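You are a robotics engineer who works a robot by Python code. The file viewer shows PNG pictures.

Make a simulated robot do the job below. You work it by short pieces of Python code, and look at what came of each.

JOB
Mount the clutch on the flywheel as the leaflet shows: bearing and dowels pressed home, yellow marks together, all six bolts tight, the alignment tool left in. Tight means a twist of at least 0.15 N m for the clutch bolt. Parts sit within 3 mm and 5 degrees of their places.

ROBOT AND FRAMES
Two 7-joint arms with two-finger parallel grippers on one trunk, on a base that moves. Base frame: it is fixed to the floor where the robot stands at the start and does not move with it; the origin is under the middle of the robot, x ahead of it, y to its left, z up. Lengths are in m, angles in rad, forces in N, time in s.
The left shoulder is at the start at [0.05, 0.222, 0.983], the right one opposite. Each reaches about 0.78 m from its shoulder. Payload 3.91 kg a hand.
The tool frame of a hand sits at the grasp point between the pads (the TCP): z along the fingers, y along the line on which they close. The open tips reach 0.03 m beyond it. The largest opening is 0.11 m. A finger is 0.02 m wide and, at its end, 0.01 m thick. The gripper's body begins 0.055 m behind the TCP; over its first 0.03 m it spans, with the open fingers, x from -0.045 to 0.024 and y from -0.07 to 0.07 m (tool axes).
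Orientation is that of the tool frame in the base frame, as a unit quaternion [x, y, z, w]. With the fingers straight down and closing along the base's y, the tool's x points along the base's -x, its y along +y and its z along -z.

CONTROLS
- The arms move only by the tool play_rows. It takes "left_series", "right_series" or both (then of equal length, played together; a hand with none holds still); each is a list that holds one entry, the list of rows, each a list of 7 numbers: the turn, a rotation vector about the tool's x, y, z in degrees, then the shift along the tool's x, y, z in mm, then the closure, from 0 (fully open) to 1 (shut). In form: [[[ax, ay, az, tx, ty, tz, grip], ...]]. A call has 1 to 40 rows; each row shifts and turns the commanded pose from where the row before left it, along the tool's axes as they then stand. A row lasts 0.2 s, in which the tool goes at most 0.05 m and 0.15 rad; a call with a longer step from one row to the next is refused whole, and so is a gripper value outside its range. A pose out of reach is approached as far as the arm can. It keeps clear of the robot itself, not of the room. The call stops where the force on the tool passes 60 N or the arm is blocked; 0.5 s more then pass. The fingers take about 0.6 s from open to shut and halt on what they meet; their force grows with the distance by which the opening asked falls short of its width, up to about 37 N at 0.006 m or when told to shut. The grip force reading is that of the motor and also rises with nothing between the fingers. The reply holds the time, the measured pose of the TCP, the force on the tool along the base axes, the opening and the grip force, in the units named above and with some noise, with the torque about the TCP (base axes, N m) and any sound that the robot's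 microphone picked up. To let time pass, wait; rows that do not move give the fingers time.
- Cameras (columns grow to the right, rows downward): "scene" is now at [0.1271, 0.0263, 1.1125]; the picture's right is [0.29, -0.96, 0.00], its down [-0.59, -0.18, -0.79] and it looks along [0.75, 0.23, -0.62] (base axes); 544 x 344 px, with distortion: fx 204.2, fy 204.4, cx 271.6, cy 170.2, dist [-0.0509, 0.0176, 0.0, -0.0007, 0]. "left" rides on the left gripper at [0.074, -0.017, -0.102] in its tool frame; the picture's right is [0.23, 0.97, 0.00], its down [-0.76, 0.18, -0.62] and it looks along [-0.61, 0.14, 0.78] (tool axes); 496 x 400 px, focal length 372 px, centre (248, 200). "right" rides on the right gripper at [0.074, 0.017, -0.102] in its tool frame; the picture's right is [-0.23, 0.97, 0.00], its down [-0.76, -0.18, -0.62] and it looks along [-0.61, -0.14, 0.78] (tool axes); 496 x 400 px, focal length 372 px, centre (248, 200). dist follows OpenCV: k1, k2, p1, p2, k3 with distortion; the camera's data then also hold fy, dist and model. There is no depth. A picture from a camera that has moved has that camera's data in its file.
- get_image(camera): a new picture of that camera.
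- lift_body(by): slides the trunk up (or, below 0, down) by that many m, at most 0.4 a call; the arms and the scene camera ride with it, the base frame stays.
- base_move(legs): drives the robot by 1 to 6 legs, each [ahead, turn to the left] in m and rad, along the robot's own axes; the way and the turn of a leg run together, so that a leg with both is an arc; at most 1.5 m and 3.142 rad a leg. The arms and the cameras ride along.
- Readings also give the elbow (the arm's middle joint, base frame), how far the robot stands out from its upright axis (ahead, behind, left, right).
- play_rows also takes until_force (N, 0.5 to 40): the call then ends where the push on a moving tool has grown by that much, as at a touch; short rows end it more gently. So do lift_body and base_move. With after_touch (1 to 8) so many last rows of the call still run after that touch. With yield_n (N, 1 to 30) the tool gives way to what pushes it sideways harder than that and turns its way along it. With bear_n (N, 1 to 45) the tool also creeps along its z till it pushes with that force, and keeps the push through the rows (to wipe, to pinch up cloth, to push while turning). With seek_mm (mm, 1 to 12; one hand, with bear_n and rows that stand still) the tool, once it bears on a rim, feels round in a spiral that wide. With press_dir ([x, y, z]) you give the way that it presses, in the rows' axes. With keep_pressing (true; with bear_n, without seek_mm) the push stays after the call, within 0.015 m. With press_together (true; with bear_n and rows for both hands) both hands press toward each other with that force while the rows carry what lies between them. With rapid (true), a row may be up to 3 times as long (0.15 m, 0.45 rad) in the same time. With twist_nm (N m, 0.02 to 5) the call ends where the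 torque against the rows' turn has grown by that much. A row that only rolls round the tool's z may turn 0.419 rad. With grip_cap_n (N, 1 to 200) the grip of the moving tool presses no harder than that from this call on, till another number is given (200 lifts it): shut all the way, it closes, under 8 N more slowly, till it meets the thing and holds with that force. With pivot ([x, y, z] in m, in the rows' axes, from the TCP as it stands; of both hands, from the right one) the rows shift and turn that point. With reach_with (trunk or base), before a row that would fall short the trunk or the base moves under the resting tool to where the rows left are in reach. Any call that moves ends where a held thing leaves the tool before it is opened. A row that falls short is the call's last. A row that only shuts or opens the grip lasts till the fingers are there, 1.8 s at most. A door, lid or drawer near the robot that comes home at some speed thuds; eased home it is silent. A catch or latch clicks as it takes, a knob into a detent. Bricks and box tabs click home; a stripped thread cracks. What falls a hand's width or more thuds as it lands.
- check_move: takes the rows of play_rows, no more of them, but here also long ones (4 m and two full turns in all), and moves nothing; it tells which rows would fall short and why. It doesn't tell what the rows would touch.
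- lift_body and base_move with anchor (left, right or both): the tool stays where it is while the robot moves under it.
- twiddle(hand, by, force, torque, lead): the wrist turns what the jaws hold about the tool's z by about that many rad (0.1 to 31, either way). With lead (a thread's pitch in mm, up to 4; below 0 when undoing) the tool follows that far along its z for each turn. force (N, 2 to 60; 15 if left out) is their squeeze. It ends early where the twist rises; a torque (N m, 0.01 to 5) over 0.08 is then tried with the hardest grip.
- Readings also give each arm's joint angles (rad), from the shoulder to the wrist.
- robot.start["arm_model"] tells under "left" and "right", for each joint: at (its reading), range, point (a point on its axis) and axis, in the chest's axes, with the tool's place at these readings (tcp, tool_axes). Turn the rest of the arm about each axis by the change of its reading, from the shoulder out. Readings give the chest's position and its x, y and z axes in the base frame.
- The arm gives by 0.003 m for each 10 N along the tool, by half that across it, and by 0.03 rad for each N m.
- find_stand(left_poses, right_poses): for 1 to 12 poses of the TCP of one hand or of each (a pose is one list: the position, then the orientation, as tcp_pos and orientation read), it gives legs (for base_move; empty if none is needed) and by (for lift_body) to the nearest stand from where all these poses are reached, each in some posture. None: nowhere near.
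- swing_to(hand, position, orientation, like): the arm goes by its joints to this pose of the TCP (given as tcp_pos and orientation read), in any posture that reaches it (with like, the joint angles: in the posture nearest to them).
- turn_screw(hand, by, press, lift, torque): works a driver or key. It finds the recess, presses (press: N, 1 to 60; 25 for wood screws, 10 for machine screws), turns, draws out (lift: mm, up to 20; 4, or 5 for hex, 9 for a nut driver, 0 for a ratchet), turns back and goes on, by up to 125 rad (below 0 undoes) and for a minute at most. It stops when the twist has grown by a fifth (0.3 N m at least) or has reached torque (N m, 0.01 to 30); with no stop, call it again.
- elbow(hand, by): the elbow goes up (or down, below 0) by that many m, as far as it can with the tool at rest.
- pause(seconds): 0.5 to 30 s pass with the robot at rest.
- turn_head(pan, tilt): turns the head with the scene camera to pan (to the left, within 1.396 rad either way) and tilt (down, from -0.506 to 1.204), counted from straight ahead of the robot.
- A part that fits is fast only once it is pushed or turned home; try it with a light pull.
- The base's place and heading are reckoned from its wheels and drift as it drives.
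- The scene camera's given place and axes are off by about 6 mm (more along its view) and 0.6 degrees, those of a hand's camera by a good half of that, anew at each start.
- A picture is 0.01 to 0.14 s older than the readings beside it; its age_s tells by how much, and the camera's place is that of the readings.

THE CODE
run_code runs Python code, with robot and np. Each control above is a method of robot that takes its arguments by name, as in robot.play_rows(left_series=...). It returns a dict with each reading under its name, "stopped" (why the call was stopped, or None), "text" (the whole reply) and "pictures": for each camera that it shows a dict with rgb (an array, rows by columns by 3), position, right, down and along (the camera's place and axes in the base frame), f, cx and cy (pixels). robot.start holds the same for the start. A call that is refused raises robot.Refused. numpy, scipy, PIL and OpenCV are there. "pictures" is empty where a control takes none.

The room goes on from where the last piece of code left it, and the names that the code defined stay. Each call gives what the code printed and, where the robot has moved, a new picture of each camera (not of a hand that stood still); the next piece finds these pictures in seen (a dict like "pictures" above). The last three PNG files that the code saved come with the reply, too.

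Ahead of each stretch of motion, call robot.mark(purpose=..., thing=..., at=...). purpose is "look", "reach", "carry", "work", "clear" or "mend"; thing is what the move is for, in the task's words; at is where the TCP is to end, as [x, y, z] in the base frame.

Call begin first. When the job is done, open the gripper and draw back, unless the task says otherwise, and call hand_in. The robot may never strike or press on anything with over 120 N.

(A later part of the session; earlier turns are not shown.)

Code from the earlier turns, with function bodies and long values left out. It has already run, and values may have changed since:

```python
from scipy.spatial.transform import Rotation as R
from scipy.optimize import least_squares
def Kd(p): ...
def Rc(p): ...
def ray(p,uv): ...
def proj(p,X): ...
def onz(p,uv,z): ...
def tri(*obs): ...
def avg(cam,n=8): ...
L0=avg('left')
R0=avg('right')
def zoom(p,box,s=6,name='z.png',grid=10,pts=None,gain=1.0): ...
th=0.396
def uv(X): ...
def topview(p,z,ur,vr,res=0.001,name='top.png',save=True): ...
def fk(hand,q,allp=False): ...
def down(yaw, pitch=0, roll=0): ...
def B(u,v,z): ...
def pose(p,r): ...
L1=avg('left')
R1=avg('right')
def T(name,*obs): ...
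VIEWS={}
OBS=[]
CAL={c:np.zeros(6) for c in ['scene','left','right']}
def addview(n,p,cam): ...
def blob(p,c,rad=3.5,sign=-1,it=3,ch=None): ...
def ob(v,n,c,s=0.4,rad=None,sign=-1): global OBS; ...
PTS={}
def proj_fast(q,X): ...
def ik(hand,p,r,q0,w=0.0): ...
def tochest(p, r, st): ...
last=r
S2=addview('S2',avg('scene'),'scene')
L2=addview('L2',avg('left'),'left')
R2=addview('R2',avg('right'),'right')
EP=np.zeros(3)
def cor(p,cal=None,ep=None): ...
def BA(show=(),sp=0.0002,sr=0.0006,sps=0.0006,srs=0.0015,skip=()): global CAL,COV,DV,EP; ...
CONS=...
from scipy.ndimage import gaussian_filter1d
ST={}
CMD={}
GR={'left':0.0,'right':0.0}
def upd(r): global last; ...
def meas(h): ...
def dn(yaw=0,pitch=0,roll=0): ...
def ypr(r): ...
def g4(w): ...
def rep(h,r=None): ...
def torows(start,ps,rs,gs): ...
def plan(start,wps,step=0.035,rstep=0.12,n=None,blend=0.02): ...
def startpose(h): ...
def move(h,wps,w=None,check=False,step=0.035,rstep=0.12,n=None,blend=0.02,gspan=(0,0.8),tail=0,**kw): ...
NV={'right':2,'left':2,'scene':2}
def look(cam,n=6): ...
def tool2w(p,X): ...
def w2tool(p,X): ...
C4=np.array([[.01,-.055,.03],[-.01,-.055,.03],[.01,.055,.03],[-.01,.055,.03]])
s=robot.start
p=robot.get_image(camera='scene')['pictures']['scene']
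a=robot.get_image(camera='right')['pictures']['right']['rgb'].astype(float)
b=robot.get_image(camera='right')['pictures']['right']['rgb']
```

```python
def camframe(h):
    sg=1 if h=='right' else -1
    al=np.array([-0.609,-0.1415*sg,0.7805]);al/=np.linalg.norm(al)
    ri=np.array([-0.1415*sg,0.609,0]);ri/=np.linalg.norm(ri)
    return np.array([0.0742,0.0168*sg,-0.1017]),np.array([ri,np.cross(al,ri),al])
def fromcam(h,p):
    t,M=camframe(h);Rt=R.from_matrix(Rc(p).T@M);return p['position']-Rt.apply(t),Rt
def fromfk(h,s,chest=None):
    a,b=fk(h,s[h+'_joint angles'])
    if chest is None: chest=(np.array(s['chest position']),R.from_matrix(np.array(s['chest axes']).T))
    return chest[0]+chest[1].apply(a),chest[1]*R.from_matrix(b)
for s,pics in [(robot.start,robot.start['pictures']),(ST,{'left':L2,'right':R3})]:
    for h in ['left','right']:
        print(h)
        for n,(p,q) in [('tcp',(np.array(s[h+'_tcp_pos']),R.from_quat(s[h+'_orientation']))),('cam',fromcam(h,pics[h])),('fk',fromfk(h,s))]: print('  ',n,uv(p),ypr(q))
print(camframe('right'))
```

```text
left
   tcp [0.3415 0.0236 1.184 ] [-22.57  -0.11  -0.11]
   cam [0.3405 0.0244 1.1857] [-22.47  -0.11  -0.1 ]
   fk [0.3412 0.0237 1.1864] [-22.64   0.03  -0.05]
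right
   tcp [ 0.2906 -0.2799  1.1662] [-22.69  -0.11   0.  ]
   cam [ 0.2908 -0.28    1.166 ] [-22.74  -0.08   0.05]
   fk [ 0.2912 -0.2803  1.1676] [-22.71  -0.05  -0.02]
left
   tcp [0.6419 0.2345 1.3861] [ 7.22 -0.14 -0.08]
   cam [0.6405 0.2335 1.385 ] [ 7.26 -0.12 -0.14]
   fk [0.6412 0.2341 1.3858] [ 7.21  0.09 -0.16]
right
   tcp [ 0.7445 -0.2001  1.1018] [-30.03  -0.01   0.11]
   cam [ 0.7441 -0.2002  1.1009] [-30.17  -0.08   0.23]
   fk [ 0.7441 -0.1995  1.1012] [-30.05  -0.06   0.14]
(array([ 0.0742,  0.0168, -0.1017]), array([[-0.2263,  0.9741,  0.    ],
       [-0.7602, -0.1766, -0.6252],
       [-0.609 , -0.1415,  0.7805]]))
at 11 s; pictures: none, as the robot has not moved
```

```python
CH=[]
def upd(r):
    global last
    last=r
    for k,v in r.items():
        if k not in('pictures',): ST[k]=v
    CH.append(np.array(r['chest position']))
upd(last)
def best(h,p=None):
    if p is None: p=robot.get_image(camera=h)['pictures'][h]
    E=[meas(h),fromcam(h,p),fromfk(h,ST)]
    return np.mean([e[0] for e in E],0),R.concatenate([e[1] for e in E]).mean(),E
def setpose(p,h,pos,rot):
    t,M=camframe(h);p['tcp']=(pos,rot);p['position']=pos+rot.apply(t);p['right'],p['down'],p['along']=rot.apply(M)
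def look(cam,n=8):
    NV[cam]+=1;name=cam[0].upper()+str(NV[cam]);p=addview(name,avg(cam,n),cam);globals()[name]=p
    if cam!='scene':
        a,b,E=best(cam,p);setpose(p,cam,a,b);p['E']=E;p['w']=ST[cam+'_gripper_width'];p['cmd']=CMD.get(cam)
        print('view',name,uv(a),ypr(b),[np.round(uv(e[0]-a)*1000,1).tolist() for e in E])
    else: print('view',name)
    return p
a,b,E=best('right',R3);setpose(R3,'right',a,b)
a,b,E=best('left',L2);setpose(L2,'left',a,b)
PADS=[('right',.1099,1,-1,(114,151.3)),('right',.1099,-1,-1,(133,186.5)),('right',.1099,1,1,(383.1,94.8)),('right',.1099,-1,1,(383.7,140.5)),
('right',.08,1,-1,(147.3,143.4)),('right',.08,-1,-1,(164.1,180.3)),('right',.08,1,1,(343.4,102.6)),('right',.08,-1,1,(346,147.5))]
def padproj(h,cal,X):
    t,M=camframe(h);pos=t+M.T@cal[:3];M2=R.from_rotvec(cal[3:]).as_matrix().T@M
    Xc=(np.array(X)-pos)@M2.T;return 371.5*Xc[...,:2]/Xc[...,2:]+[248,200]
from scipy.sparse import lil_matrix
def BA(show=(),sp=0.0005,sr=0.001,sps=0.0008,srs=0.0015,skip=()):
    global CAL,COV,EP,DV,PADP
    O=[o for o in OBS if o[0] not in skip]
    names=sorted({o[1] for o in O if sum(k[1]==o[1] for k in O)>=2})
    O=[o for o in O if o[1] in names];vs=sorted({o[0] for o in O})
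    X0=np.array([tri(*[(cor(VIEWS[o[0]]),o[2]) for o in O if o[1]==n])[0] for n in names])
    cams=['scene','left','right'];nv=len(vs);k0=24
    grp={v:(np.array([names.index(o[1]) for o in O if o[0]==v]),np.array([o[2] for o in O if o[0]==v]),np.array([o[3] for o in O if o[0]==v])) for v in vs}
    sig=np.r_[[.0035,.0035,.006,.006,.006,.006],[.002,.002,.0035,.0035,.0035,.0035]*2,.01,.01,.02,.0005,.0004,.0002]
    sv=np.array([[sps]*3+[srs]*3 if (VIEWS[v]['cam']=='scene' or int(v[1:])<3) else [sp]*3+[sr]*3 for v in vs])
    cache={}
    def res(x,det=False):
        X=x[k0+6*nv:].reshape(-1,3);dv=x[k0:k0+6*nv].reshape(-1,6);out=[];Dd={}
        for i,v in enumerate(vs):
            p=VIEWS[v];k=cams.index(p['cam']);c6=x[6*k:6*k+6]+dv[i];key=(v,c6.tobytes(),x[18:21].tobytes())
            if key not in cache: cache[key]=cor(p,{p['cam']:c6},x[18:21])
            q=cache[key];ix,c,s=grp[v]
            e=proj_fast(q,X[ix])-c;Dd[v]=e;out.append((e/s[:,None]).ravel())
        key=x[:24].tobytes()
        if key not in cache: cache[key]=np.array([padproj(h,x[6*cams.index(h):][:6],[sx*(.01+x[21]),sy*(w/2+x[23]),.03+x[22]])-c for h,w,sx,sy,c in PADS])
        pe=cache[key]
        if det: return Dd,pe
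        for g,s in CONS:
            z=X[[names.index(n) for n in g if n in names],2]
            if len(z): out.append((z-z.mean())/s)
        return np.concatenate(out+[pe.ravel()/0.35,x[:k0]/sig,(dv/sv).ravel()])
    x0=np.r_[np.concatenate([CAL[c] for c in cams]),EP,0,0,0,np.zeros(6*nv),X0.ravel()]
    s=least_squares(res,x0,loss='soft_l1',f_scale=2,x_scale=0.001,ftol=1e-4,max_nfev=12)
    COV=np.linalg.inv(s.jac.T@s.jac);sd=np.sqrt(np.diag(COV));EP=s.x[18:21].copy();PADP=s.x[21:24]
    for k,c in enumerate(cams):
        CAL[c]=s.x[6*k:6*k+6].copy();print(c,np.round(CAL[c]*1000,1),'+-',np.round(sd[6*k:6*k+6]*1000,1))
    DV={v:s.x[k0+6*i:k0+6*i+6] for i,v in enumerate(vs)}
    X=s.x[k0+6*nv:].reshape(-1,3);sx=sd[k0+6*nv:].reshape(-1,3)
    for i,n in enumerate(names):
        PTS[n]=X[i]
        if show=='all' or any(n.startswith(a) for a in show): print(n,uv(X[i]),np.round(sx[i]*1000,1))
    Dd,pe=res(s.x,True);print('pads',PADP*1000,np.round(abs(pe).max(),2),{v:(round(float(np.sqrt((e**2).mean())),2),round(float(abs(e).max()),1),names[grp[v][0][abs(e).max(1).argmax()]]) for v,e in Dd.items() if abs(e).max()>0.4})
for i,c in enumerate([(369.3,81.2),(335.8,107.1),(305.3,131),(277.3,152.9),(251.4,173),(227.5,191.7)]): ob('R3','b%d'%(i+1),c,0.25)
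ob('R3','dw1',(396,116.6),.3);ob('R3','brg',(93.2,165.7),.25);ob('S2','brg',(479.8,200.7),.3)
def obc(v,n,rad,sign,ch=None,s=0.2,off=(0,0)):
    c0=proj(cor(VIEWS[v]),PTS[n]);c=blob(VIEWS[v],c0+off,rad,sign,4,ch);ob(v,n,c,s);return np.round(c-c0,1).tolist()
print([obc('R3','dr%d'%i,5,1,[.5,.5,-1],off=(2,2)) for i in [7,8,9]],[obc('R3','dr%d'%i,5,-1,[0,0,1],off=(2,2)) for i in [4,5,6]])
BA(['f','b','dw'])
p=PTS['brg'].copy();p[2]=0.90
move('right',[(p+B(0,0.04,0.08),dn(-80)),(p,dn(-90))],w=0.046)
look('right');zoom(R4,(150,60,350,220),6,'a.png',pts=proj(cor(R4),np.array(list(PTS.values()))))
```

```text
[[1.7, 2.7], [1.8, 2.5], [1.5, 3.0]] [[2.5, 3.1], [2.2, 2.5], [2.0, 2.1]]
scene [ 4.6 -0.2 -6.2 -6.6  1.9 -6.4] +- [1.2 1.4 1.3 1.8 1.9 1.8]
left [-1.1  0.4 -0.7 -4.9  0.4  3.1] +- [1.4 1.4 1.3 2.  1.9 1.8]
right [ 1.2 -0.  -2.9  4.8 -3.8 -4.7] +- [0.4 0.5 0.9 2.3 2.  1.3]
b1 [ 0.8669 -0.1502  0.8452] [1.4 1.  2.2]
b2 [ 0.8656 -0.1893  0.8479] [1.5 1.  2.3]
b3 [ 0.8644 -0.2278  0.851 ] [2.  1.  3.4]
b4 [ 0.8679 -0.2695  0.8444] [1.6 1.1 2.3]
b5 [ 0.8632 -0.3043  0.8545] [3.3 1.6 5.2]
b6 [ 0.8685 -0.3493  0.8442] [1.7 1.3 2.3]
brg [ 0.7392 -0.4526  0.8242] [1.5 1.6 2.1]
dw1 [ 0.9177 -0.1501  0.8462] [1.6 1.1 2.2]
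dw2 [ 0.9178 -0.1899  0.8462] [1.7 1.1 2.4]
f150 [0.6301 0.107  0.8762] [1.1 1.  1.9]
f210 [ 0.6306 -0.0101  0.8762] [1.1 0.9 1.9]
f270 [ 0.7316 -0.0677  0.8762] [1.1 0.9 1.9]
f30 [0.8324 0.108  0.8762] [1.2 1.2 1.9]
f300 [ 0.7902 -0.0519  0.8762] [1.2 0.9 1.9]
f330 [ 0.8328 -0.0089  0.8762] [1.2 1.  1.9]
f60 [0.7896 0.1506 0.8762] [1.2 1.2 1.9]
f90 [0.7313 0.1659 0.8762] [1.1 1.2 1.9]
pads [-0.1756  0.8478 -0.3328] 2.16 {'R1': (0.19, 0.4, 'brg'), 'R2': (0.25, 0.8, 'b5'), 'S0': (0.28, 1.0, 'b4'), 'S1': (0.13, 0.4, 'b6')}
right t 13.5 uvz [ 0.7378 -0.4521  0.9004] ypr [-90.26  -0.     0.  ] F [-0.8  0.1  0.4] T [-0.07 -0.    0.01] w 0.0448 gf 0.0 stop None ["right joints allow a turn about the tool's z of: [4.363, -1.396]"]
   err mm [-1.4  0.5  0.4] deg 0.26 q [1.913, 1.677, -2.187, 1.66, -1.634, 1.3, -1.442]
view R4 [ 0.7384 -0.4525  0.9006] [-90.19   0.03   0.02] [[-0.6, 0.5, -0.2], [0.2, -0.9, 0.9], [0.4, 0.4, -0.6]]
at 13 s; pictures: scene, right, a.png
```

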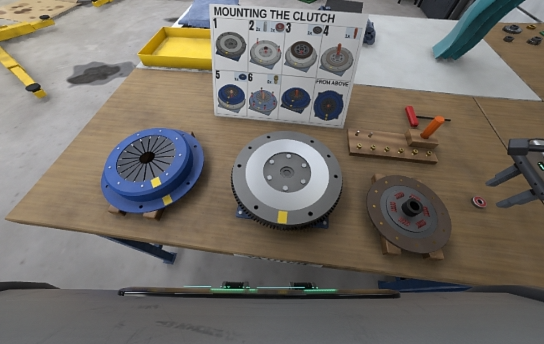

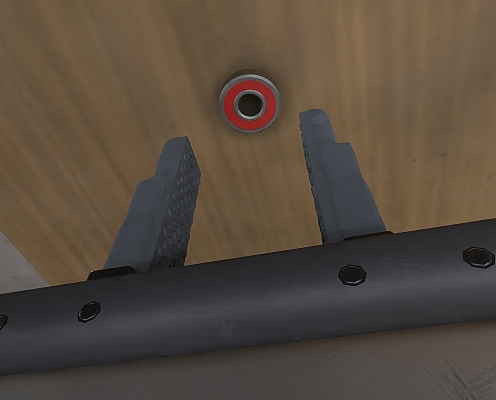

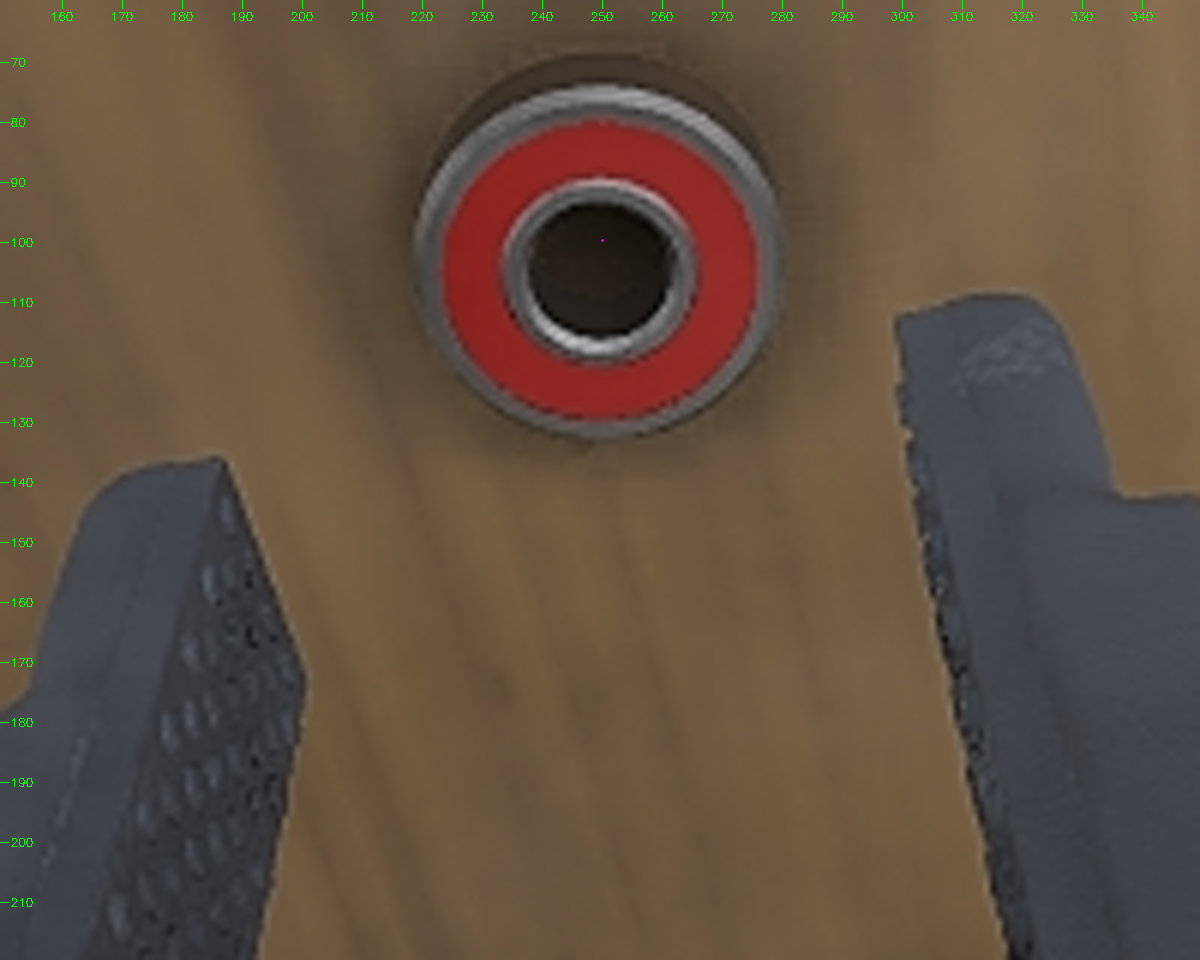

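```python
from scipy.ndimage import map_coordinates
class Sol: pass
def gn(res,x0,it=6,**kw):
    x=x0.copy()
    for k in range(it):
        r=res(x);J=np.empty((len(r),len(x)))
        if k<3:
            for j in range(len(x)):
                y=x.copy();y[j]+=1e-6;J[:,j]=(res(y)-r)/1e-6
            J0=J
        J=J0
        w=np.ones(len(r)) if k==0 else (1+(r/2)**2)**-0.25
        dx=np.linalg.lstsq(J*w[:,None],-r*w,rcond=None)[0];x+=dx
    s=Sol();s.x=x;s.jac=J*w[:,None];return s
import inspect
_ls=least_squares
def BA2(*a,**k):
    global least_squares
    least_squares=lambda res,x0,**kw: gn(res,x0,8)
    try: BA(*a,**k)
    finally: least_squares=_ls
def circle(p,C,rad,sign,ch=(1/3,1/3,1/3),win=0.002,ang=(0,360),n=72,it=2,fixr=False):
    q=cor(p);g=p['rgb'].astype(float)@np.array(ch,float);C=np.array(C,float)
    a=np.radians(np.linspace(ang[0],ang[1],n,endpoint=False))+th;dirs=np.c_[np.cos(a),np.sin(a),0*a]
    for k in range(it):
        rr=rad+np.linspace(-win,win,61);E=[]
        for d in dirs:
            px=proj_fast(q,C+rr[:,None]*d)
            if px.min()<0 or px[:,0].max()>g.shape[1]-1 or px[:,1].max()>g.shape[0]-1: continue
            v=map_coordinates(g,[px[:,1],px[:,0]],order=1);stp=np.linalg.norm(px[1]-px[0])
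            dv=sign*gaussian_filter1d(v,0.6/stp,order=1);j=dv.argmax()
            if 1<j<59 and dv[j]/stp>2: E.append(C+rr[j]*d)
        E=np.array(E)
        s=_ls(lambda x:(np.hypot(*(E[:,:2]-x[:2]).T)-(rad if fixr else x[2]))*1e4,np.r_[C[:2],rad],loss='cauchy',x_scale=1e-3)
        C[:2]=s.x[:2];rad=rad if fixr else s.x[2];win*=0.7
    return C,rad,proj_fast(q,C[None])[0],round(float(np.median(abs(s.fun)))/10,3),len(E)
c0=onz(cor(R4),(249.6,105.5),0.824)
o=circle(R4,c0,0.0128,-1,(1,-.5,-.5));print(o);ob('R4','brg',o[2],0.15)
print(circle(R4,c0,0.0078,1,(1,-.5,-.5)))
print(circle(R4,c0,0.015,-1,(-1,0,1),ang=(170,370)))
o=circle(R3,onz(cor(R3),(93.2,165.7),0.824),0.0128,-1,(1,-.5,-.5),win=.003);print(o);ob('R3','brg',o[2],0.15)
PADS+=[('right',.0448,1,-1,(186.6,135.4)),('right',.0448,-1,-1,(201.1,173)),('right',.0448,1,1,(298.6,111.8))]
BA2(['f','b','dw'])
for h,w,sx,sy,c in PADS: print(w,sx,sy,padproj(h,CAL[h],[sx*(.01+PADP[0]),sy*(w/2+PADP[2]),.03+PADP[1]])-c)
```

```text
(array([ 0.8569, -0.1357,  0.824 ]), np.float64(0.01358278228423988), array([249.4933, 105.6805]), 0.042, 72)
(array([ 0.8569, -0.1355,  0.824 ]), np.float64(0.008531988453281602), array([249.4824, 105.3023]), 0.005, 72)
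(array([ 0.8569, -0.1353,  0.824 ]), np.float64(0.016026265335102395), array([249.6056, 104.9728]), 0.049, 72)
(array([ 0.8581, -0.1358,  0.824 ]), np.float64(0.013248342618751848), array([ 92.7529, 166.0832]), 0.05, 72)
scene [ 5.9 -0.8 -8.7 -6.1  1.6 -8.6] +- [1.1 1.2 1.  1.7 1.7 1.6]
left [-1.6  0.7 -3.2 -4.7  0.4  0.5] +- [1.3 1.3 1.1 1.8 1.8 1.6]
right [ 1.7  0.5 -4.7  3.3 -3.9 -7.1] +- [0.3 0.4 0.5 1.6 1.5 1. ]
b1 [ 0.8678 -0.1519  0.8451] [0.8 0.6 1.6]
b2 [ 0.868  -0.1918  0.8451] [0.8 0.5 1.6]
b3 [ 0.8684 -0.2318  0.8451] [0.9 0.5 1.6]
b4 [ 0.8687 -0.2717  0.8451] [0.9 0.5 1.6]
b5 [ 0.8691 -0.3117  0.8451] [0.9 0.6 1.6]
b6 [ 0.8694 -0.3518  0.8451] [1.  0.7 1.6]
brg [ 0.7391 -0.4546  0.8278] [0.5 0.9 1.6]
dw1 [ 0.9175 -0.1516  0.8488] [1.1 0.6 1.8]
dw2 [ 0.9185 -0.1915  0.8485] [1.2 0.6 2. ]
f150 [0.6298 0.105  0.8782] [0.8 0.8 1.5]
f210 [ 0.6305 -0.0121  0.8782] [0.7 0.6 1.5]
f270 [ 0.7318 -0.0697  0.8782] [0.7 0.6 1.5]
f30 [0.8322 0.1064 0.8782] [0.8 0.9 1.5]
f300 [ 0.7904 -0.0536  0.8782] [0.7 0.6 1.5]
f330 [ 0.8329 -0.0105  0.8782] [0.7 0.7 1.5]
f60 [0.7893 0.149  0.8782] [0.8 1.  1.5]
f90 [0.7308 0.1641 0.8782] [0.8 1.  1.5]
pads [-0.1466  0.0957  0.5119] 1.12 {'S0': (0.22, 0.5, 'b4'), 'S1': (0.13, 0.6, 'b1')}
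0.1099 1 -1 [-0.0718 -1.1247]
0.1099 -1 -1 [0.0493 0.247 ]
0.1099 1 1 [0.0962 0.0362]
0.1099 -1 1 [-0.365  -0.9438]
0.08 1 -1 [-0.3317 -0.015 ]
0.08 -1 -1 [-0.1239  0.6158]
0.08 1 1 [-0.0121  0.4174]
0.08 -1 1 [ 0.5843 -1.0145]
0.0448 1 -1 [ 0.4665 -0.2559]
0.0448 -1 -1 [0.328  0.8544]
0.0448 1 1 [-0.5633  0.5379]
at 13 s; pictures: none, as the robot has not moved
```

```python
p=PTS['brg'].copy();p[2]=0.8523
robot.mark(purpose="reach",thing="bearing",at=[float(a) for a in p])
move('right',[(p,dn(-90))],step=0.02)
look('right');zoom(R5,(160,80,350,220),6,'a.png',pts=proj(cor(R5),np.array(list(PTS.values()))))
o=circle(R5,PTS['brg'],0.0132,-1,(1,-.5,-.5),win=.003);print(o,w2tool(R5,o[0]));ob('R5','brg',o[2],0.15)
print(circle(R4,PTS['brg'],0.0132,-1,(1,-.5,-.5)))
print(circle(R5,PTS['brg'],0.0083,1,(1,-.5,-.5)),circle(R4,PTS['brg'],0.0083,1,(1,-.5,-.5)))
```

```text
right t 14.9 uvz [ 0.7387 -0.4514  0.851 ] ypr [-90.26  -0.06   0.1 ] F [-0.5 -0.3  0.3] T [-0.04  0.01  0.01] w 0.0448 gf 0.1 stop None ["right joints allow a turn about the tool's z of: [4.363, -1.571]"]
   err mm [-0.4  3.2 -1.3] deg 0.28 q [1.806, 1.597, -2.279, 1.593, -1.588, 1.096, -1.443]
view R5 [ 0.7385 -0.4525  0.8516] [-90.16  -0.1    0.05] [[0.1, 1.1, -0.6], [-0.8, -1.6, 0.3], [0.7, 0.4, 0.3]]
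(array([ 0.8576, -0.1344,  0.8278]), np.float64(0.013422928891156642), array([250.0311, 157.2727]), 0.012, 72) [-0.0024  0.0008  0.0239]
(array([ 0.8571, -0.1344,  0.8278]), np.float64(0.01344153219246655), array([249.4909, 105.682 ]), 0.04, 72)
(array([ 0.8576, -0.1342,  0.8278]), np.float64(0.008449810443490833), array([250.0243, 156.7539]), 0.041, 72) (array([ 0.8571, -0.1342,  0.8278]), np.float64(0.008445053837440614), array([249.4816, 105.3101]), 0.005, 72)
at 15 s; pictures: scene, right, a.png
```

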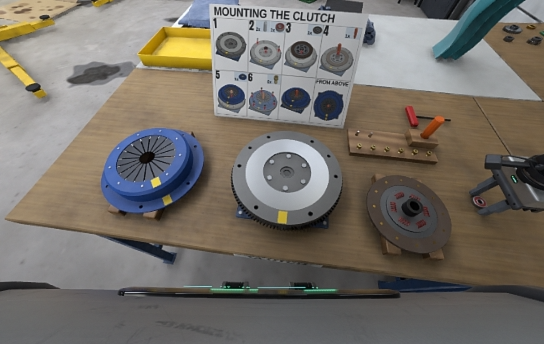

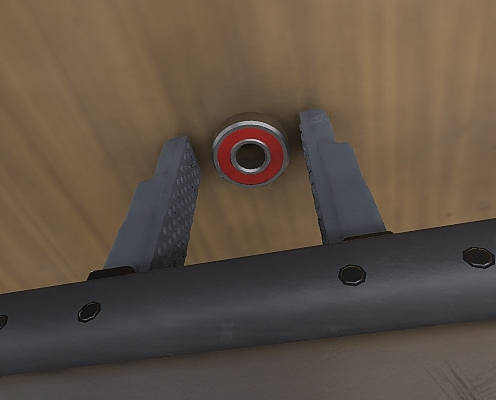

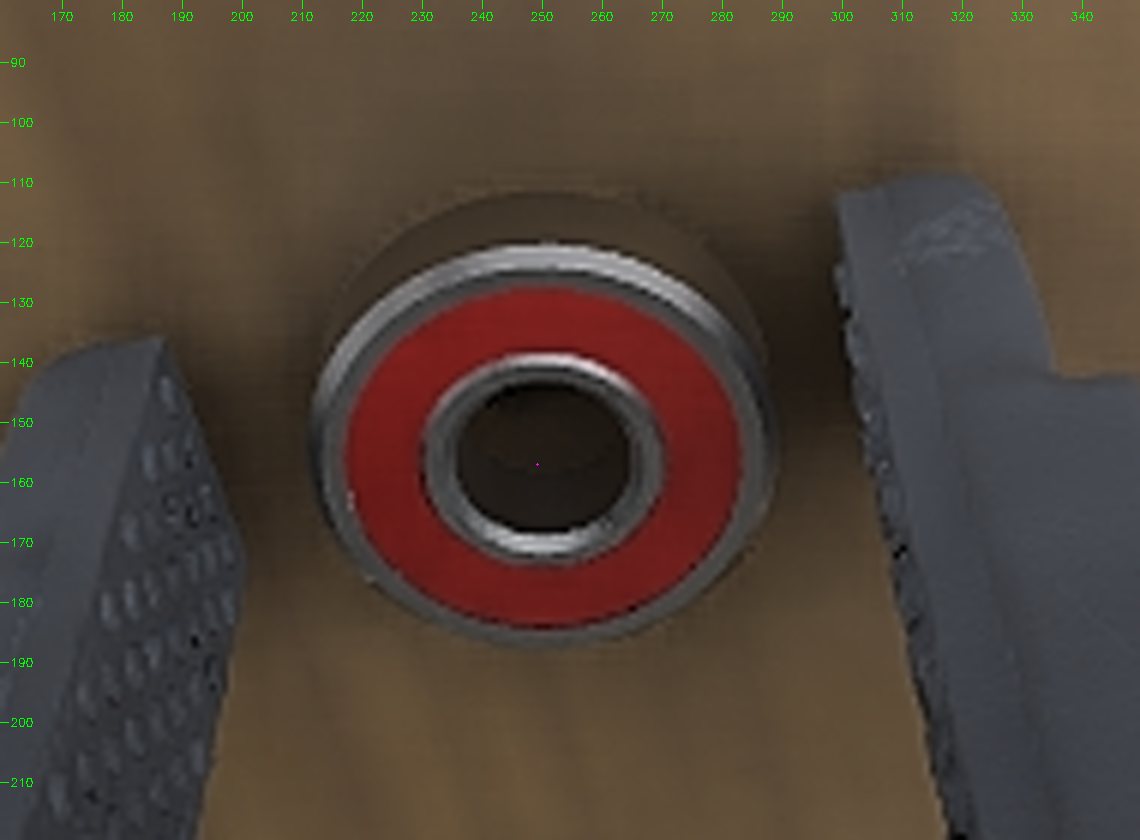

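```python
def grip(h,w,n=1,**kw):
    g=g4(w);r=robot.play_rows(**{h+'_series':[[[0,0,0,0,0,0,g]]*n]},**kw);upd(r);GR[h]=g;rep(h);return r
def mark(purpose,thing,p): robot.mark(purpose=purpose,thing=thing,at=[float(a) for a in p])
grip('right',0.0,2)
look('right');o=circle(R6,PTS['brg'],0.0134,-1,(1,-.5,-.5),win=.003);print(o,w2tool(R6,o[0]))
FC=np.mean([PTS[n] for n in ['f30','f90','f150','f210','f270','f330']],0);print(uv(FC))
if 0.027<ST['right_gripper_width']<0.034:
    mark('carry','bearing',FC+[0,0,0.03])
    p=CMD['right'][0]
    move('right',[(p+[0,0,0.11],dn(-88)),(B(0.715,-0.2,1.0),dn(-45)),(FC+B(-0.02,0,0.10),dn(0))],blend=0.05)
    look('right');zoom(R7,(0,0,496,300),2.6,'a.png',grid=20,pts=proj(cor(R7),np.array(list(PTS.values())+[FC])))
```

```text
right t 15.6 uvz [ 0.7387 -0.4514  0.8509] ypr [-90.26  -0.06   0.1 ] F [ 0.1  0.6 -0.2] T [-0.01  0.04  0.04] w 0.0309 gf 37.1 stop None ["right joints allow a turn about the tool's z of: [4.363, -1.571]"]
view R6 [ 0.7384 -0.4525  0.8515] [-90.16  -0.1    0.03] [[0.2, 1.1, -0.6], [-0.7, -1.5, 0.3], [0.5, 0.4, 0.2]]
(array([ 0.8566, -0.1348,  0.8278]), np.float64(0.01341239375444294), array([247.5099, 157.9061]), 0.024, 72) [-0.0024 -0.0002  0.0237]
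[0.7313 0.0472 0.8782]
right t 20.1 uvz [0.7119 0.0476 0.9778] ypr [-0.09 -0.31  0.18] F [ 0.  -0.7 -0.7] T [ 0.01 -0.02 -0.01] w 0.0309 gf 36.8 stop None ["right joints allow a turn about the tool's z of: [4.538, -1.396]"]
   err mm [ 0.5  0.4 -0.4] deg 0.37 q [1.759, 0.403, -1.819, 1.99, -1.475, 1.344, -1.463]
view R7 [0.7106 0.0469 0.9781] [-0.08 -0.33  0.08] [[1.2, 0.7, -0.3], [-0.6, -0.3, 1.2], [-0.6, -0.4, -0.9]]
at 20 s; pictures: scene, right, a.png
```

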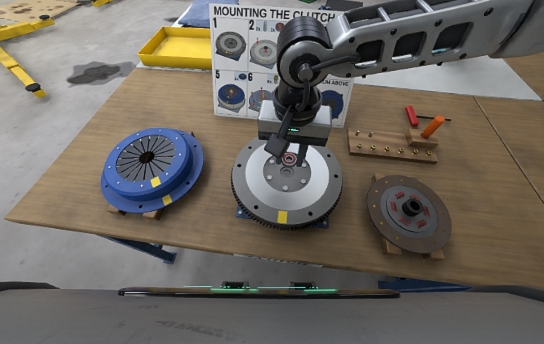

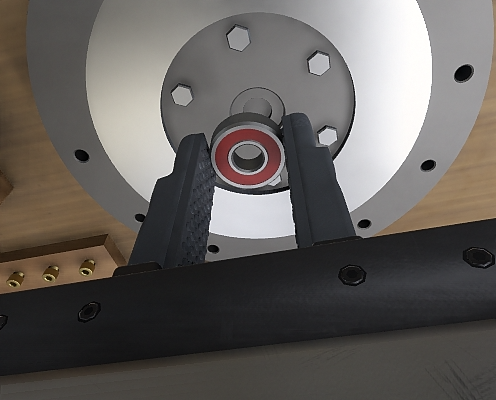

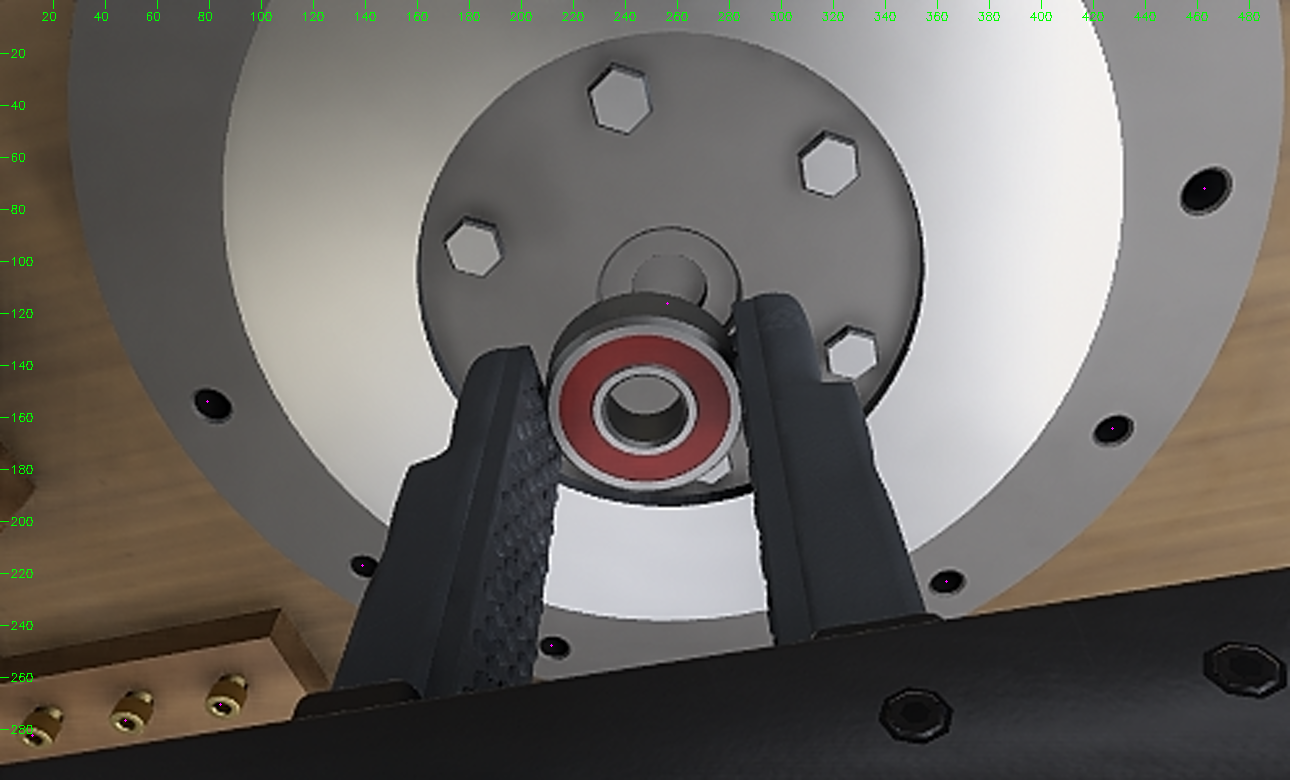

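```python
for n in ['f270','f330','f30','f60','f90']:
    o=circle(R7,PTS[n],0.0042,1,win=.002);print(n,uv(o[0]),o[1:]);ob('R7',n,o[2],0.25)
for n,c in [('b1',(85.5,271)),('b2',(48.6,277.3)),('b3',(13.5,283.3))]: pass
o=circle(R7,FC,0.06,1,win=.006,ang=(60,300));print(uv(o[0]),o[1:])
o=circle(R7,FC,0.1,-1,win=.006,ang=(60,300));print(uv(o[0]),o[1:])
for z in [0.874,0.872,0.87,0.868]:
    print(z,uv(onz(cor(R7),[(257,87),(229.8,110),(284.3,109)],z)-FC)[:,:2].ravel(),uv(onz(cor(R7),[(237.8,38),(318.4,64),(181.7,95.3),(327,135.8)],z)-FC)[:,:2].ravel())
for z in [0.868,0.866,0.864,0.862]:
    print(z,uv(onz(cor(R7),[(257,97),(242.7,110),(271.6,110)],z)-FC)[:,:2].ravel())
o=circle(R7,tool2w(R7,[-.0024,0,.0237]),0.0134,-1,(1,-.5,-.5),win=.003);print(o,w2tool(R7,o[0]))
BA2(['f'])
zoom(R7,(215,70,305,140),12,'a.png');zoom(R7,(400,50,496,180),8,'b.png');zoom(R7,(0,225,130,300),9,'c.png')
```

```text
f270 [ 0.7328 -0.0688  0.8782] (np.float64(0.004397322804132271), array([ 81.3395, 155.0716]), 0.079, 72)
f330 [ 0.8335 -0.0098  0.8782] (np.float64(0.004324718915382124), array([212.7776, 248.3342]), 0.15, 72)
f30 [0.8325 0.1066 0.8782] (np.float64(0.004419512218974908), array([363.7061, 223.3105]), 0.114, 72)
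f60 [0.7895 0.149  0.8782] (np.float64(0.004137882483804739), array([427.3082, 164.7514]), 0.153, 72)
f90 [0.7311 0.1641 0.8782] (np.float64(0.004557310339399536), array([462.8186,  72.5682]), 0.258, 72)
[0.7324 0.0475 0.8782] (np.float64(0.05786063027782894), array([257.0416, 117.7156]), 0.01, 71)
[0.7325 0.0475 0.8782] (np.float64(0.09996543434045788), array([257.1473, 117.8729]), 0.071, 41)
0.874 [-0.0159  0.0039 -0.0056 -0.0151  0.0011  0.0171] [-0.0445 -0.0005 -0.0212  0.0401 -0.0208 -0.0405  0.0249  0.0404]
0.872 [-0.0151  0.0038 -0.0047 -0.0155  0.002   0.0171] [-0.044  -0.0007 -0.0205  0.0403 -0.0201 -0.041   0.0261  0.0406]
0.87 [-0.0143  0.0036 -0.0038 -0.0158  0.0029  0.0171] [-0.0435 -0.0008 -0.0197  0.0405 -0.0194 -0.0416  0.0272  0.0408]
0.868 [-0.0136  0.0035 -0.003  -0.0161  0.0039  0.0171] [-0.0431 -0.001  -0.019   0.0407 -0.0187 -0.0422  0.0284  0.041 ]
0.868 [-0.0075  0.0022 -0.0012 -0.0083  0.0028  0.0092]
0.866 [-0.0067  0.002  -0.0003 -0.0085  0.0037  0.0092]
0.864 [-0.0058  0.0019  0.0006 -0.0088  0.0046  0.0091]
0.862 [-0.005   0.0017  0.0014 -0.009   0.0055  0.009 ]
(array([0.6397, 0.3181, 0.9544]), np.float64(0.01336672217007326), array([247.4785, 157.9255]), 0.017, 72) [-0.0024 -0.0002  0.0237]
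scene [ 5.4 -0.7 -8.4 -5.8  2.3 -8.8] +- [1.  1.1 0.9 1.7 1.6 1.4]
left [-1.1  0.5 -3.  -5.3 -0.1  0.1] +- [1.1 1.2 1.  1.8 1.7 1.5]
right [ 1.7  0.5 -4.8  3.  -4.1 -6.4] +- [0.2 0.3 0.5 1.4 1.3 0.9]
f150 [0.6302 0.1053 0.8776] [0.6 0.6 1. ]
f210 [ 0.6309 -0.012   0.8776] [0.5 0.5 1. ]
f270 [ 0.7326 -0.0695  0.8776] [0.5 0.4 1. ]
f30 [0.8329 0.1066 0.8776] [0.6 0.6 1. ]
f300 [ 0.7911 -0.0536  0.8776] [0.5 0.4 1. ]
f330 [ 0.8337 -0.0104  0.8776] [0.6 0.4 1. ]
f60 [0.7899 0.1492 0.8776] [0.6 0.6 1. ]
f90 [0.7312 0.1644 0.8776] [0.5 0.6 1. ]
pads [-0.1476  0.0894  0.5483] 1.11 {'S0': (0.23, 0.5, 'b4'), 'S1': (0.13, 0.6, 'b1')}
at 20 s; pictures: a.png, b.png, c.png
```

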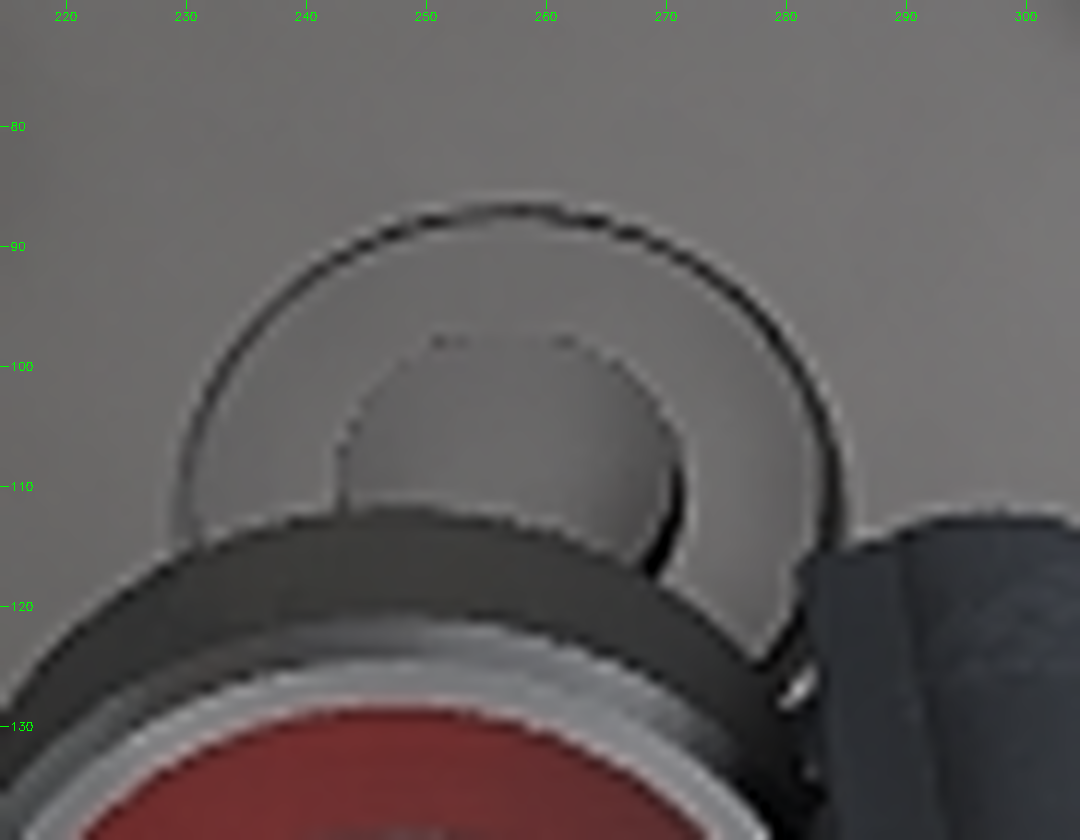

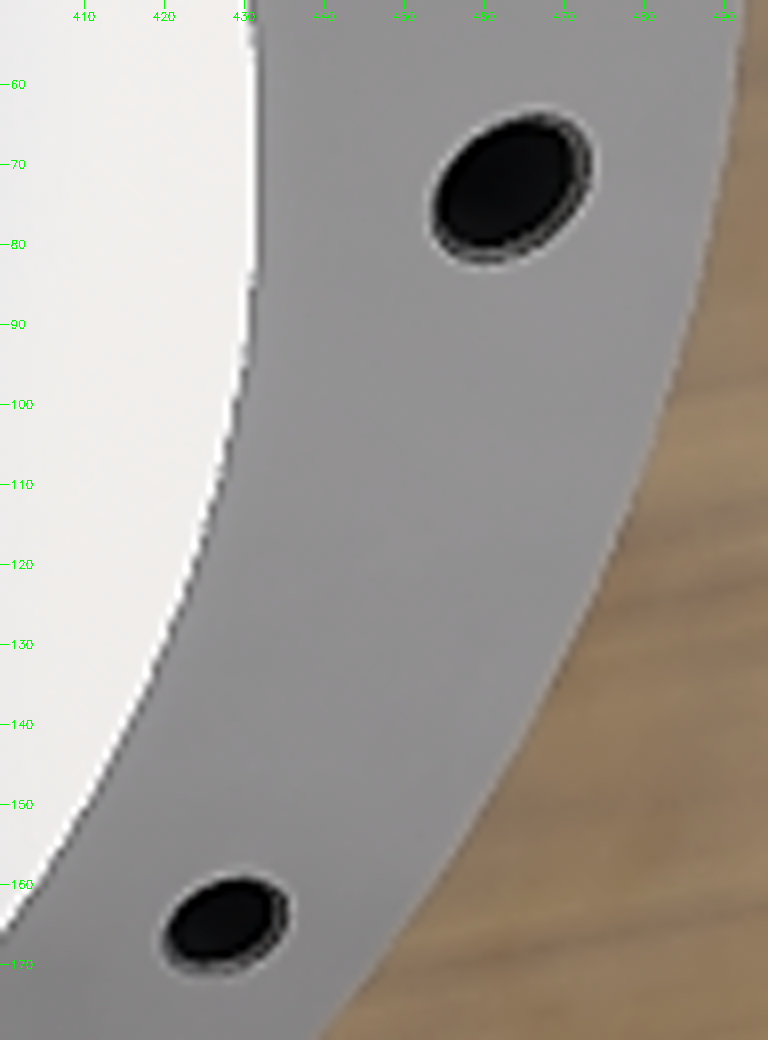

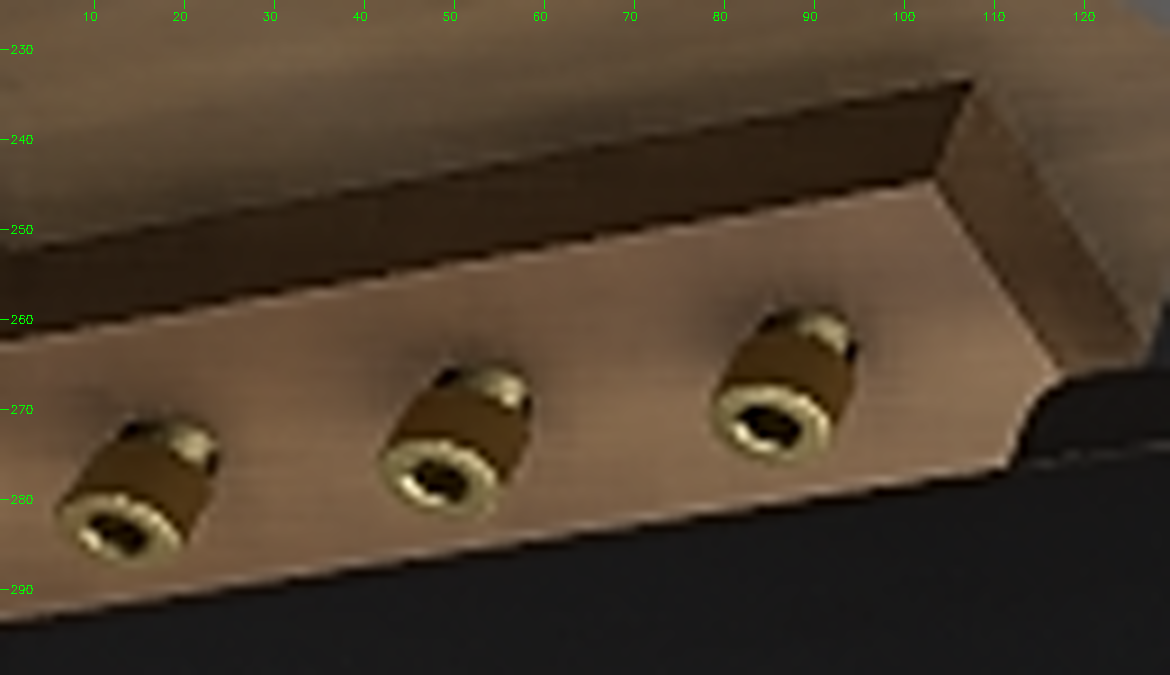

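```python
FC=np.mean([PTS[n] for n in ['f30','f90','f150','f210','f270','f330']],0);print(uv(FC))
off=np.array([-.0024,-.0002,.0337])
p=FC+[0,0,0.000]-dn(0).apply(off)
move('right',[(p+[0,0,0.02],dn(0)),(p,dn(0))],step=0.02)
look('right');zoom(R8,(0,0,496,300),2.6,'a.png',grid=20,pts=proj(cor(R8),np.array(list(PTS.values())+[FC])))
o=circle(R7,FC,0.058,1,win=.003,ang=(60,300));print(uv(o[0]),o[1:])
o=circle(R8,FC,0.058,1,win=.003,ang=(0,360));print(uv(o[0]),o[1:],w2tool(R8,o[0]))
o=circle(R8,FC,0.1,-1,win=.003,ang=(0,360));print(uv(o[0]),o[1:],w2tool(R8,o[0]))
```

```text
[0.7319 0.0474 0.8776]
right t 21.5 uvz [0.7299 0.0482 0.9117] ypr [-0.2   0.02  0.11] F [-0.4  0.4  0.4] T [ 0.02  0.01 -0.02] w 0.0309 gf 36.9 stop None ["right joints allow a turn about the tool's z of: [4.538, -1.396]"]
   err mm [0.3 0.6 0.4] deg 0.23 q [1.628, 0.374, -1.909, 1.887, -1.62, 1.251, -1.501]
view R8 [0.7295 0.0481 0.912 ] [-0.22 -0.02  0.12] [[0.3, 0.1, -0.3], [-0.2, -0.2, 1.0], [-0.1, 0.1, -0.7]]
[0.7327 0.0474 0.8776] (np.float64(0.058065372055934796), array([257.0635, 117.6747]), 0.04, 68)
[0.7327 0.0472 0.8776] (np.float64(0.05812551835948473), array([246.4716, 146.6721]), 0.039, 54) [-0.0032 -0.001   0.0344]
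[0.7327 0.0473 0.8776] (np.float64(0.10046963504326144), array([246.8062, 146.5678]), 0.025, 20) [-0.0032 -0.0008  0.0344]
at 22 s; pictures: scene, right, a.png
```

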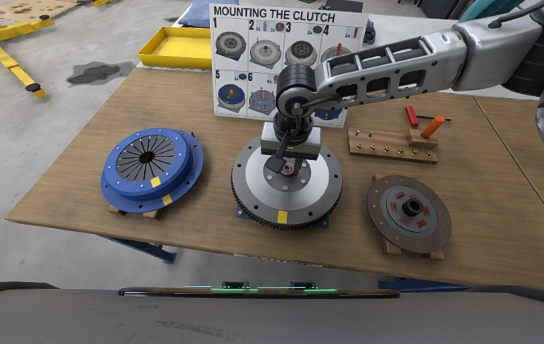

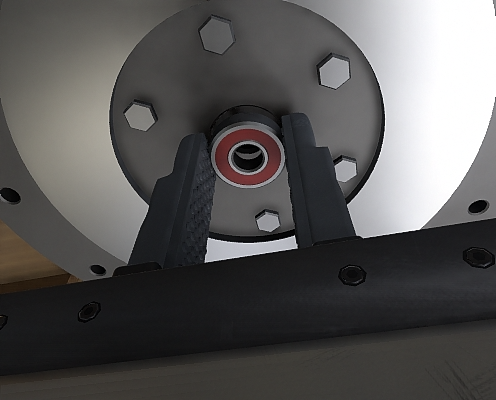

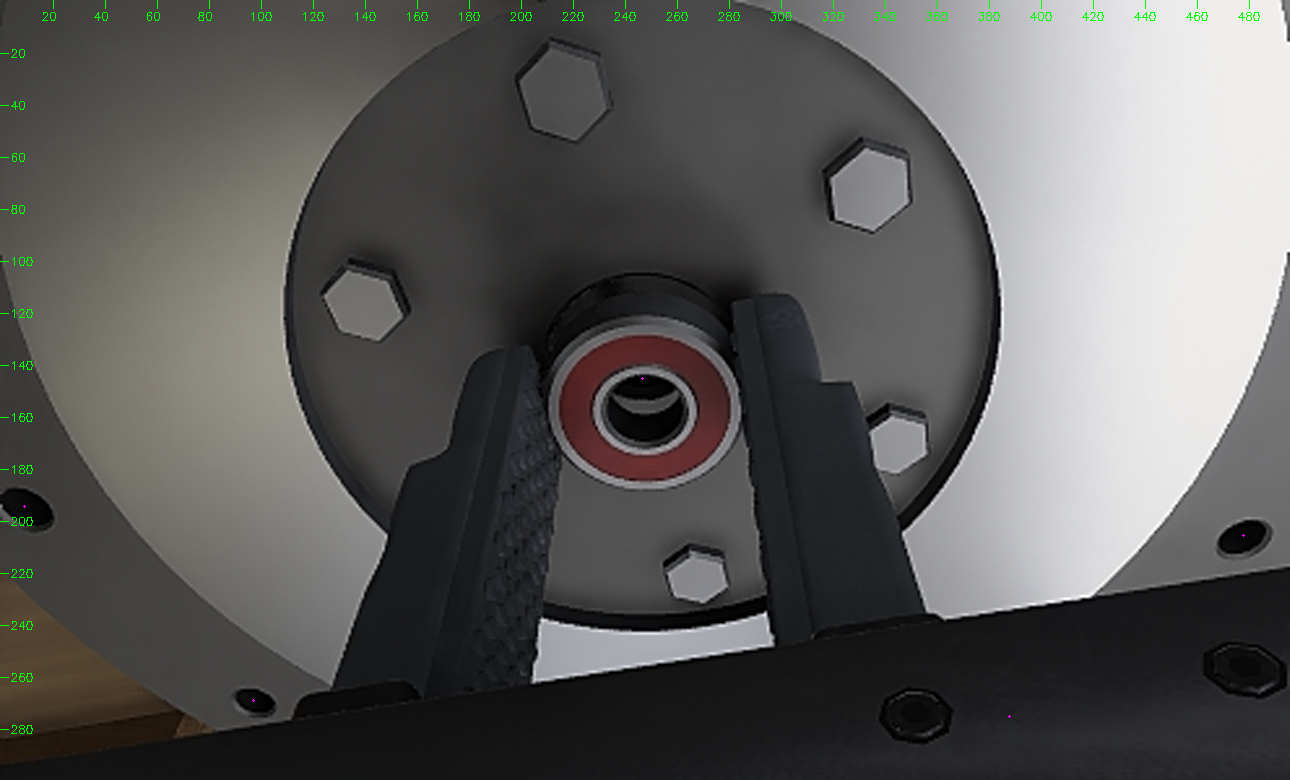

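```python
def rows(h,rw,**kw):
    rw=[[float(a) for a in (list(x)+[GR[h]])[:7]] for x in rw]
    r=robot.play_rows(**{h+'_series':[rw]},**kw);upd(r);GR[h]=rw[-1][6]
    if r['stopped'] or any(k in kw for k in ['bear_n','yield_n','until_force','twist_nm','pivot']) or not CMD.get(h): CMD[h]=None
    else:
        p,q=CMD[h]
        for x in rw: p=p+q.apply(np.array(x[3:6])/1000);q=q*R.from_rotvec(np.radians(x[:3]))
        CMD[h]=(p,q)
    rep(h);return r
Z6=[0,0,0,0,0,0]
rows('right',[[0,0,0,-0.8,-0.7,4.5]])
mark('work','bearing',FC+B(-.002,0,0.024))
r=rows('right',[Z6]*5,bear_n=25,seek_mm=3)
look('right');zoom(R9,(170,80,330,210),7,'a.png',gain=1.7)
o=circle(R9,FC,0.058,1,win=.003,ang=(0,360));print(uv(o[0]),o[1:],w2tool(R9,o[0]))
o=circle(R9,tool2w(R9,[-.0024,0,.0237]),0.0134,-1,(1,-.5,-.5),win=.003);print(uv(o[0]),o[1:],w2tool(R9,o[0]))
```

```text
right t 22.0 uvz [0.7303 0.0471 0.9081] ypr [-0.09  0.13  0.09] F [ 0.3  0.8 -0.4] T [ 0.01  0.03 -0.03] w 0.0309 gf 36.8 stop None ["right joints allow a turn about the tool's z of: [4.538, -1.396]"]
right t 30.6 uvz [0.7304 0.0469 0.9064] ypr [ 0.97 -0.17  0.86] F [-0.7  0.6  2.2] T [0.   0.   0.02] w 0.0309 gf 36.8 stop stopped in row 5 (right hand): it sank and bears again, or is held from two sides; the commanded pose is now the measured one ["right joints allow a turn about the tool's z of: [4.538, -1.396]", 'the right tool went since the first touch: [0.0005, 0.0, 0.0007]', 'stopped in row 5 (right hand): it sank and bears again, or is held from two sides; the commanded pose is now the measured one']
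view R9 [0.7308 0.0475 0.9056] [ 0.95 -0.14  0.88] [[-0.4, -0.6, 0.8], [0.5, 0.8, -0.2], [-0.1, -0.2, -0.6]]
[0.7325 0.0476 0.8776] (np.float64(0.05819509519419799), array([247.0589, 151.2716]), 0.049, 53) [-0.0018 -0.0003  0.028 ]
[0.7331 0.0477 0.8819] (np.float64(0.013381257551274608), array([247.5686, 157.9154]), 0.066, 72) [-0.0024 -0.0002  0.0237]
at 31 s; pictures: scene, right, a.png
```

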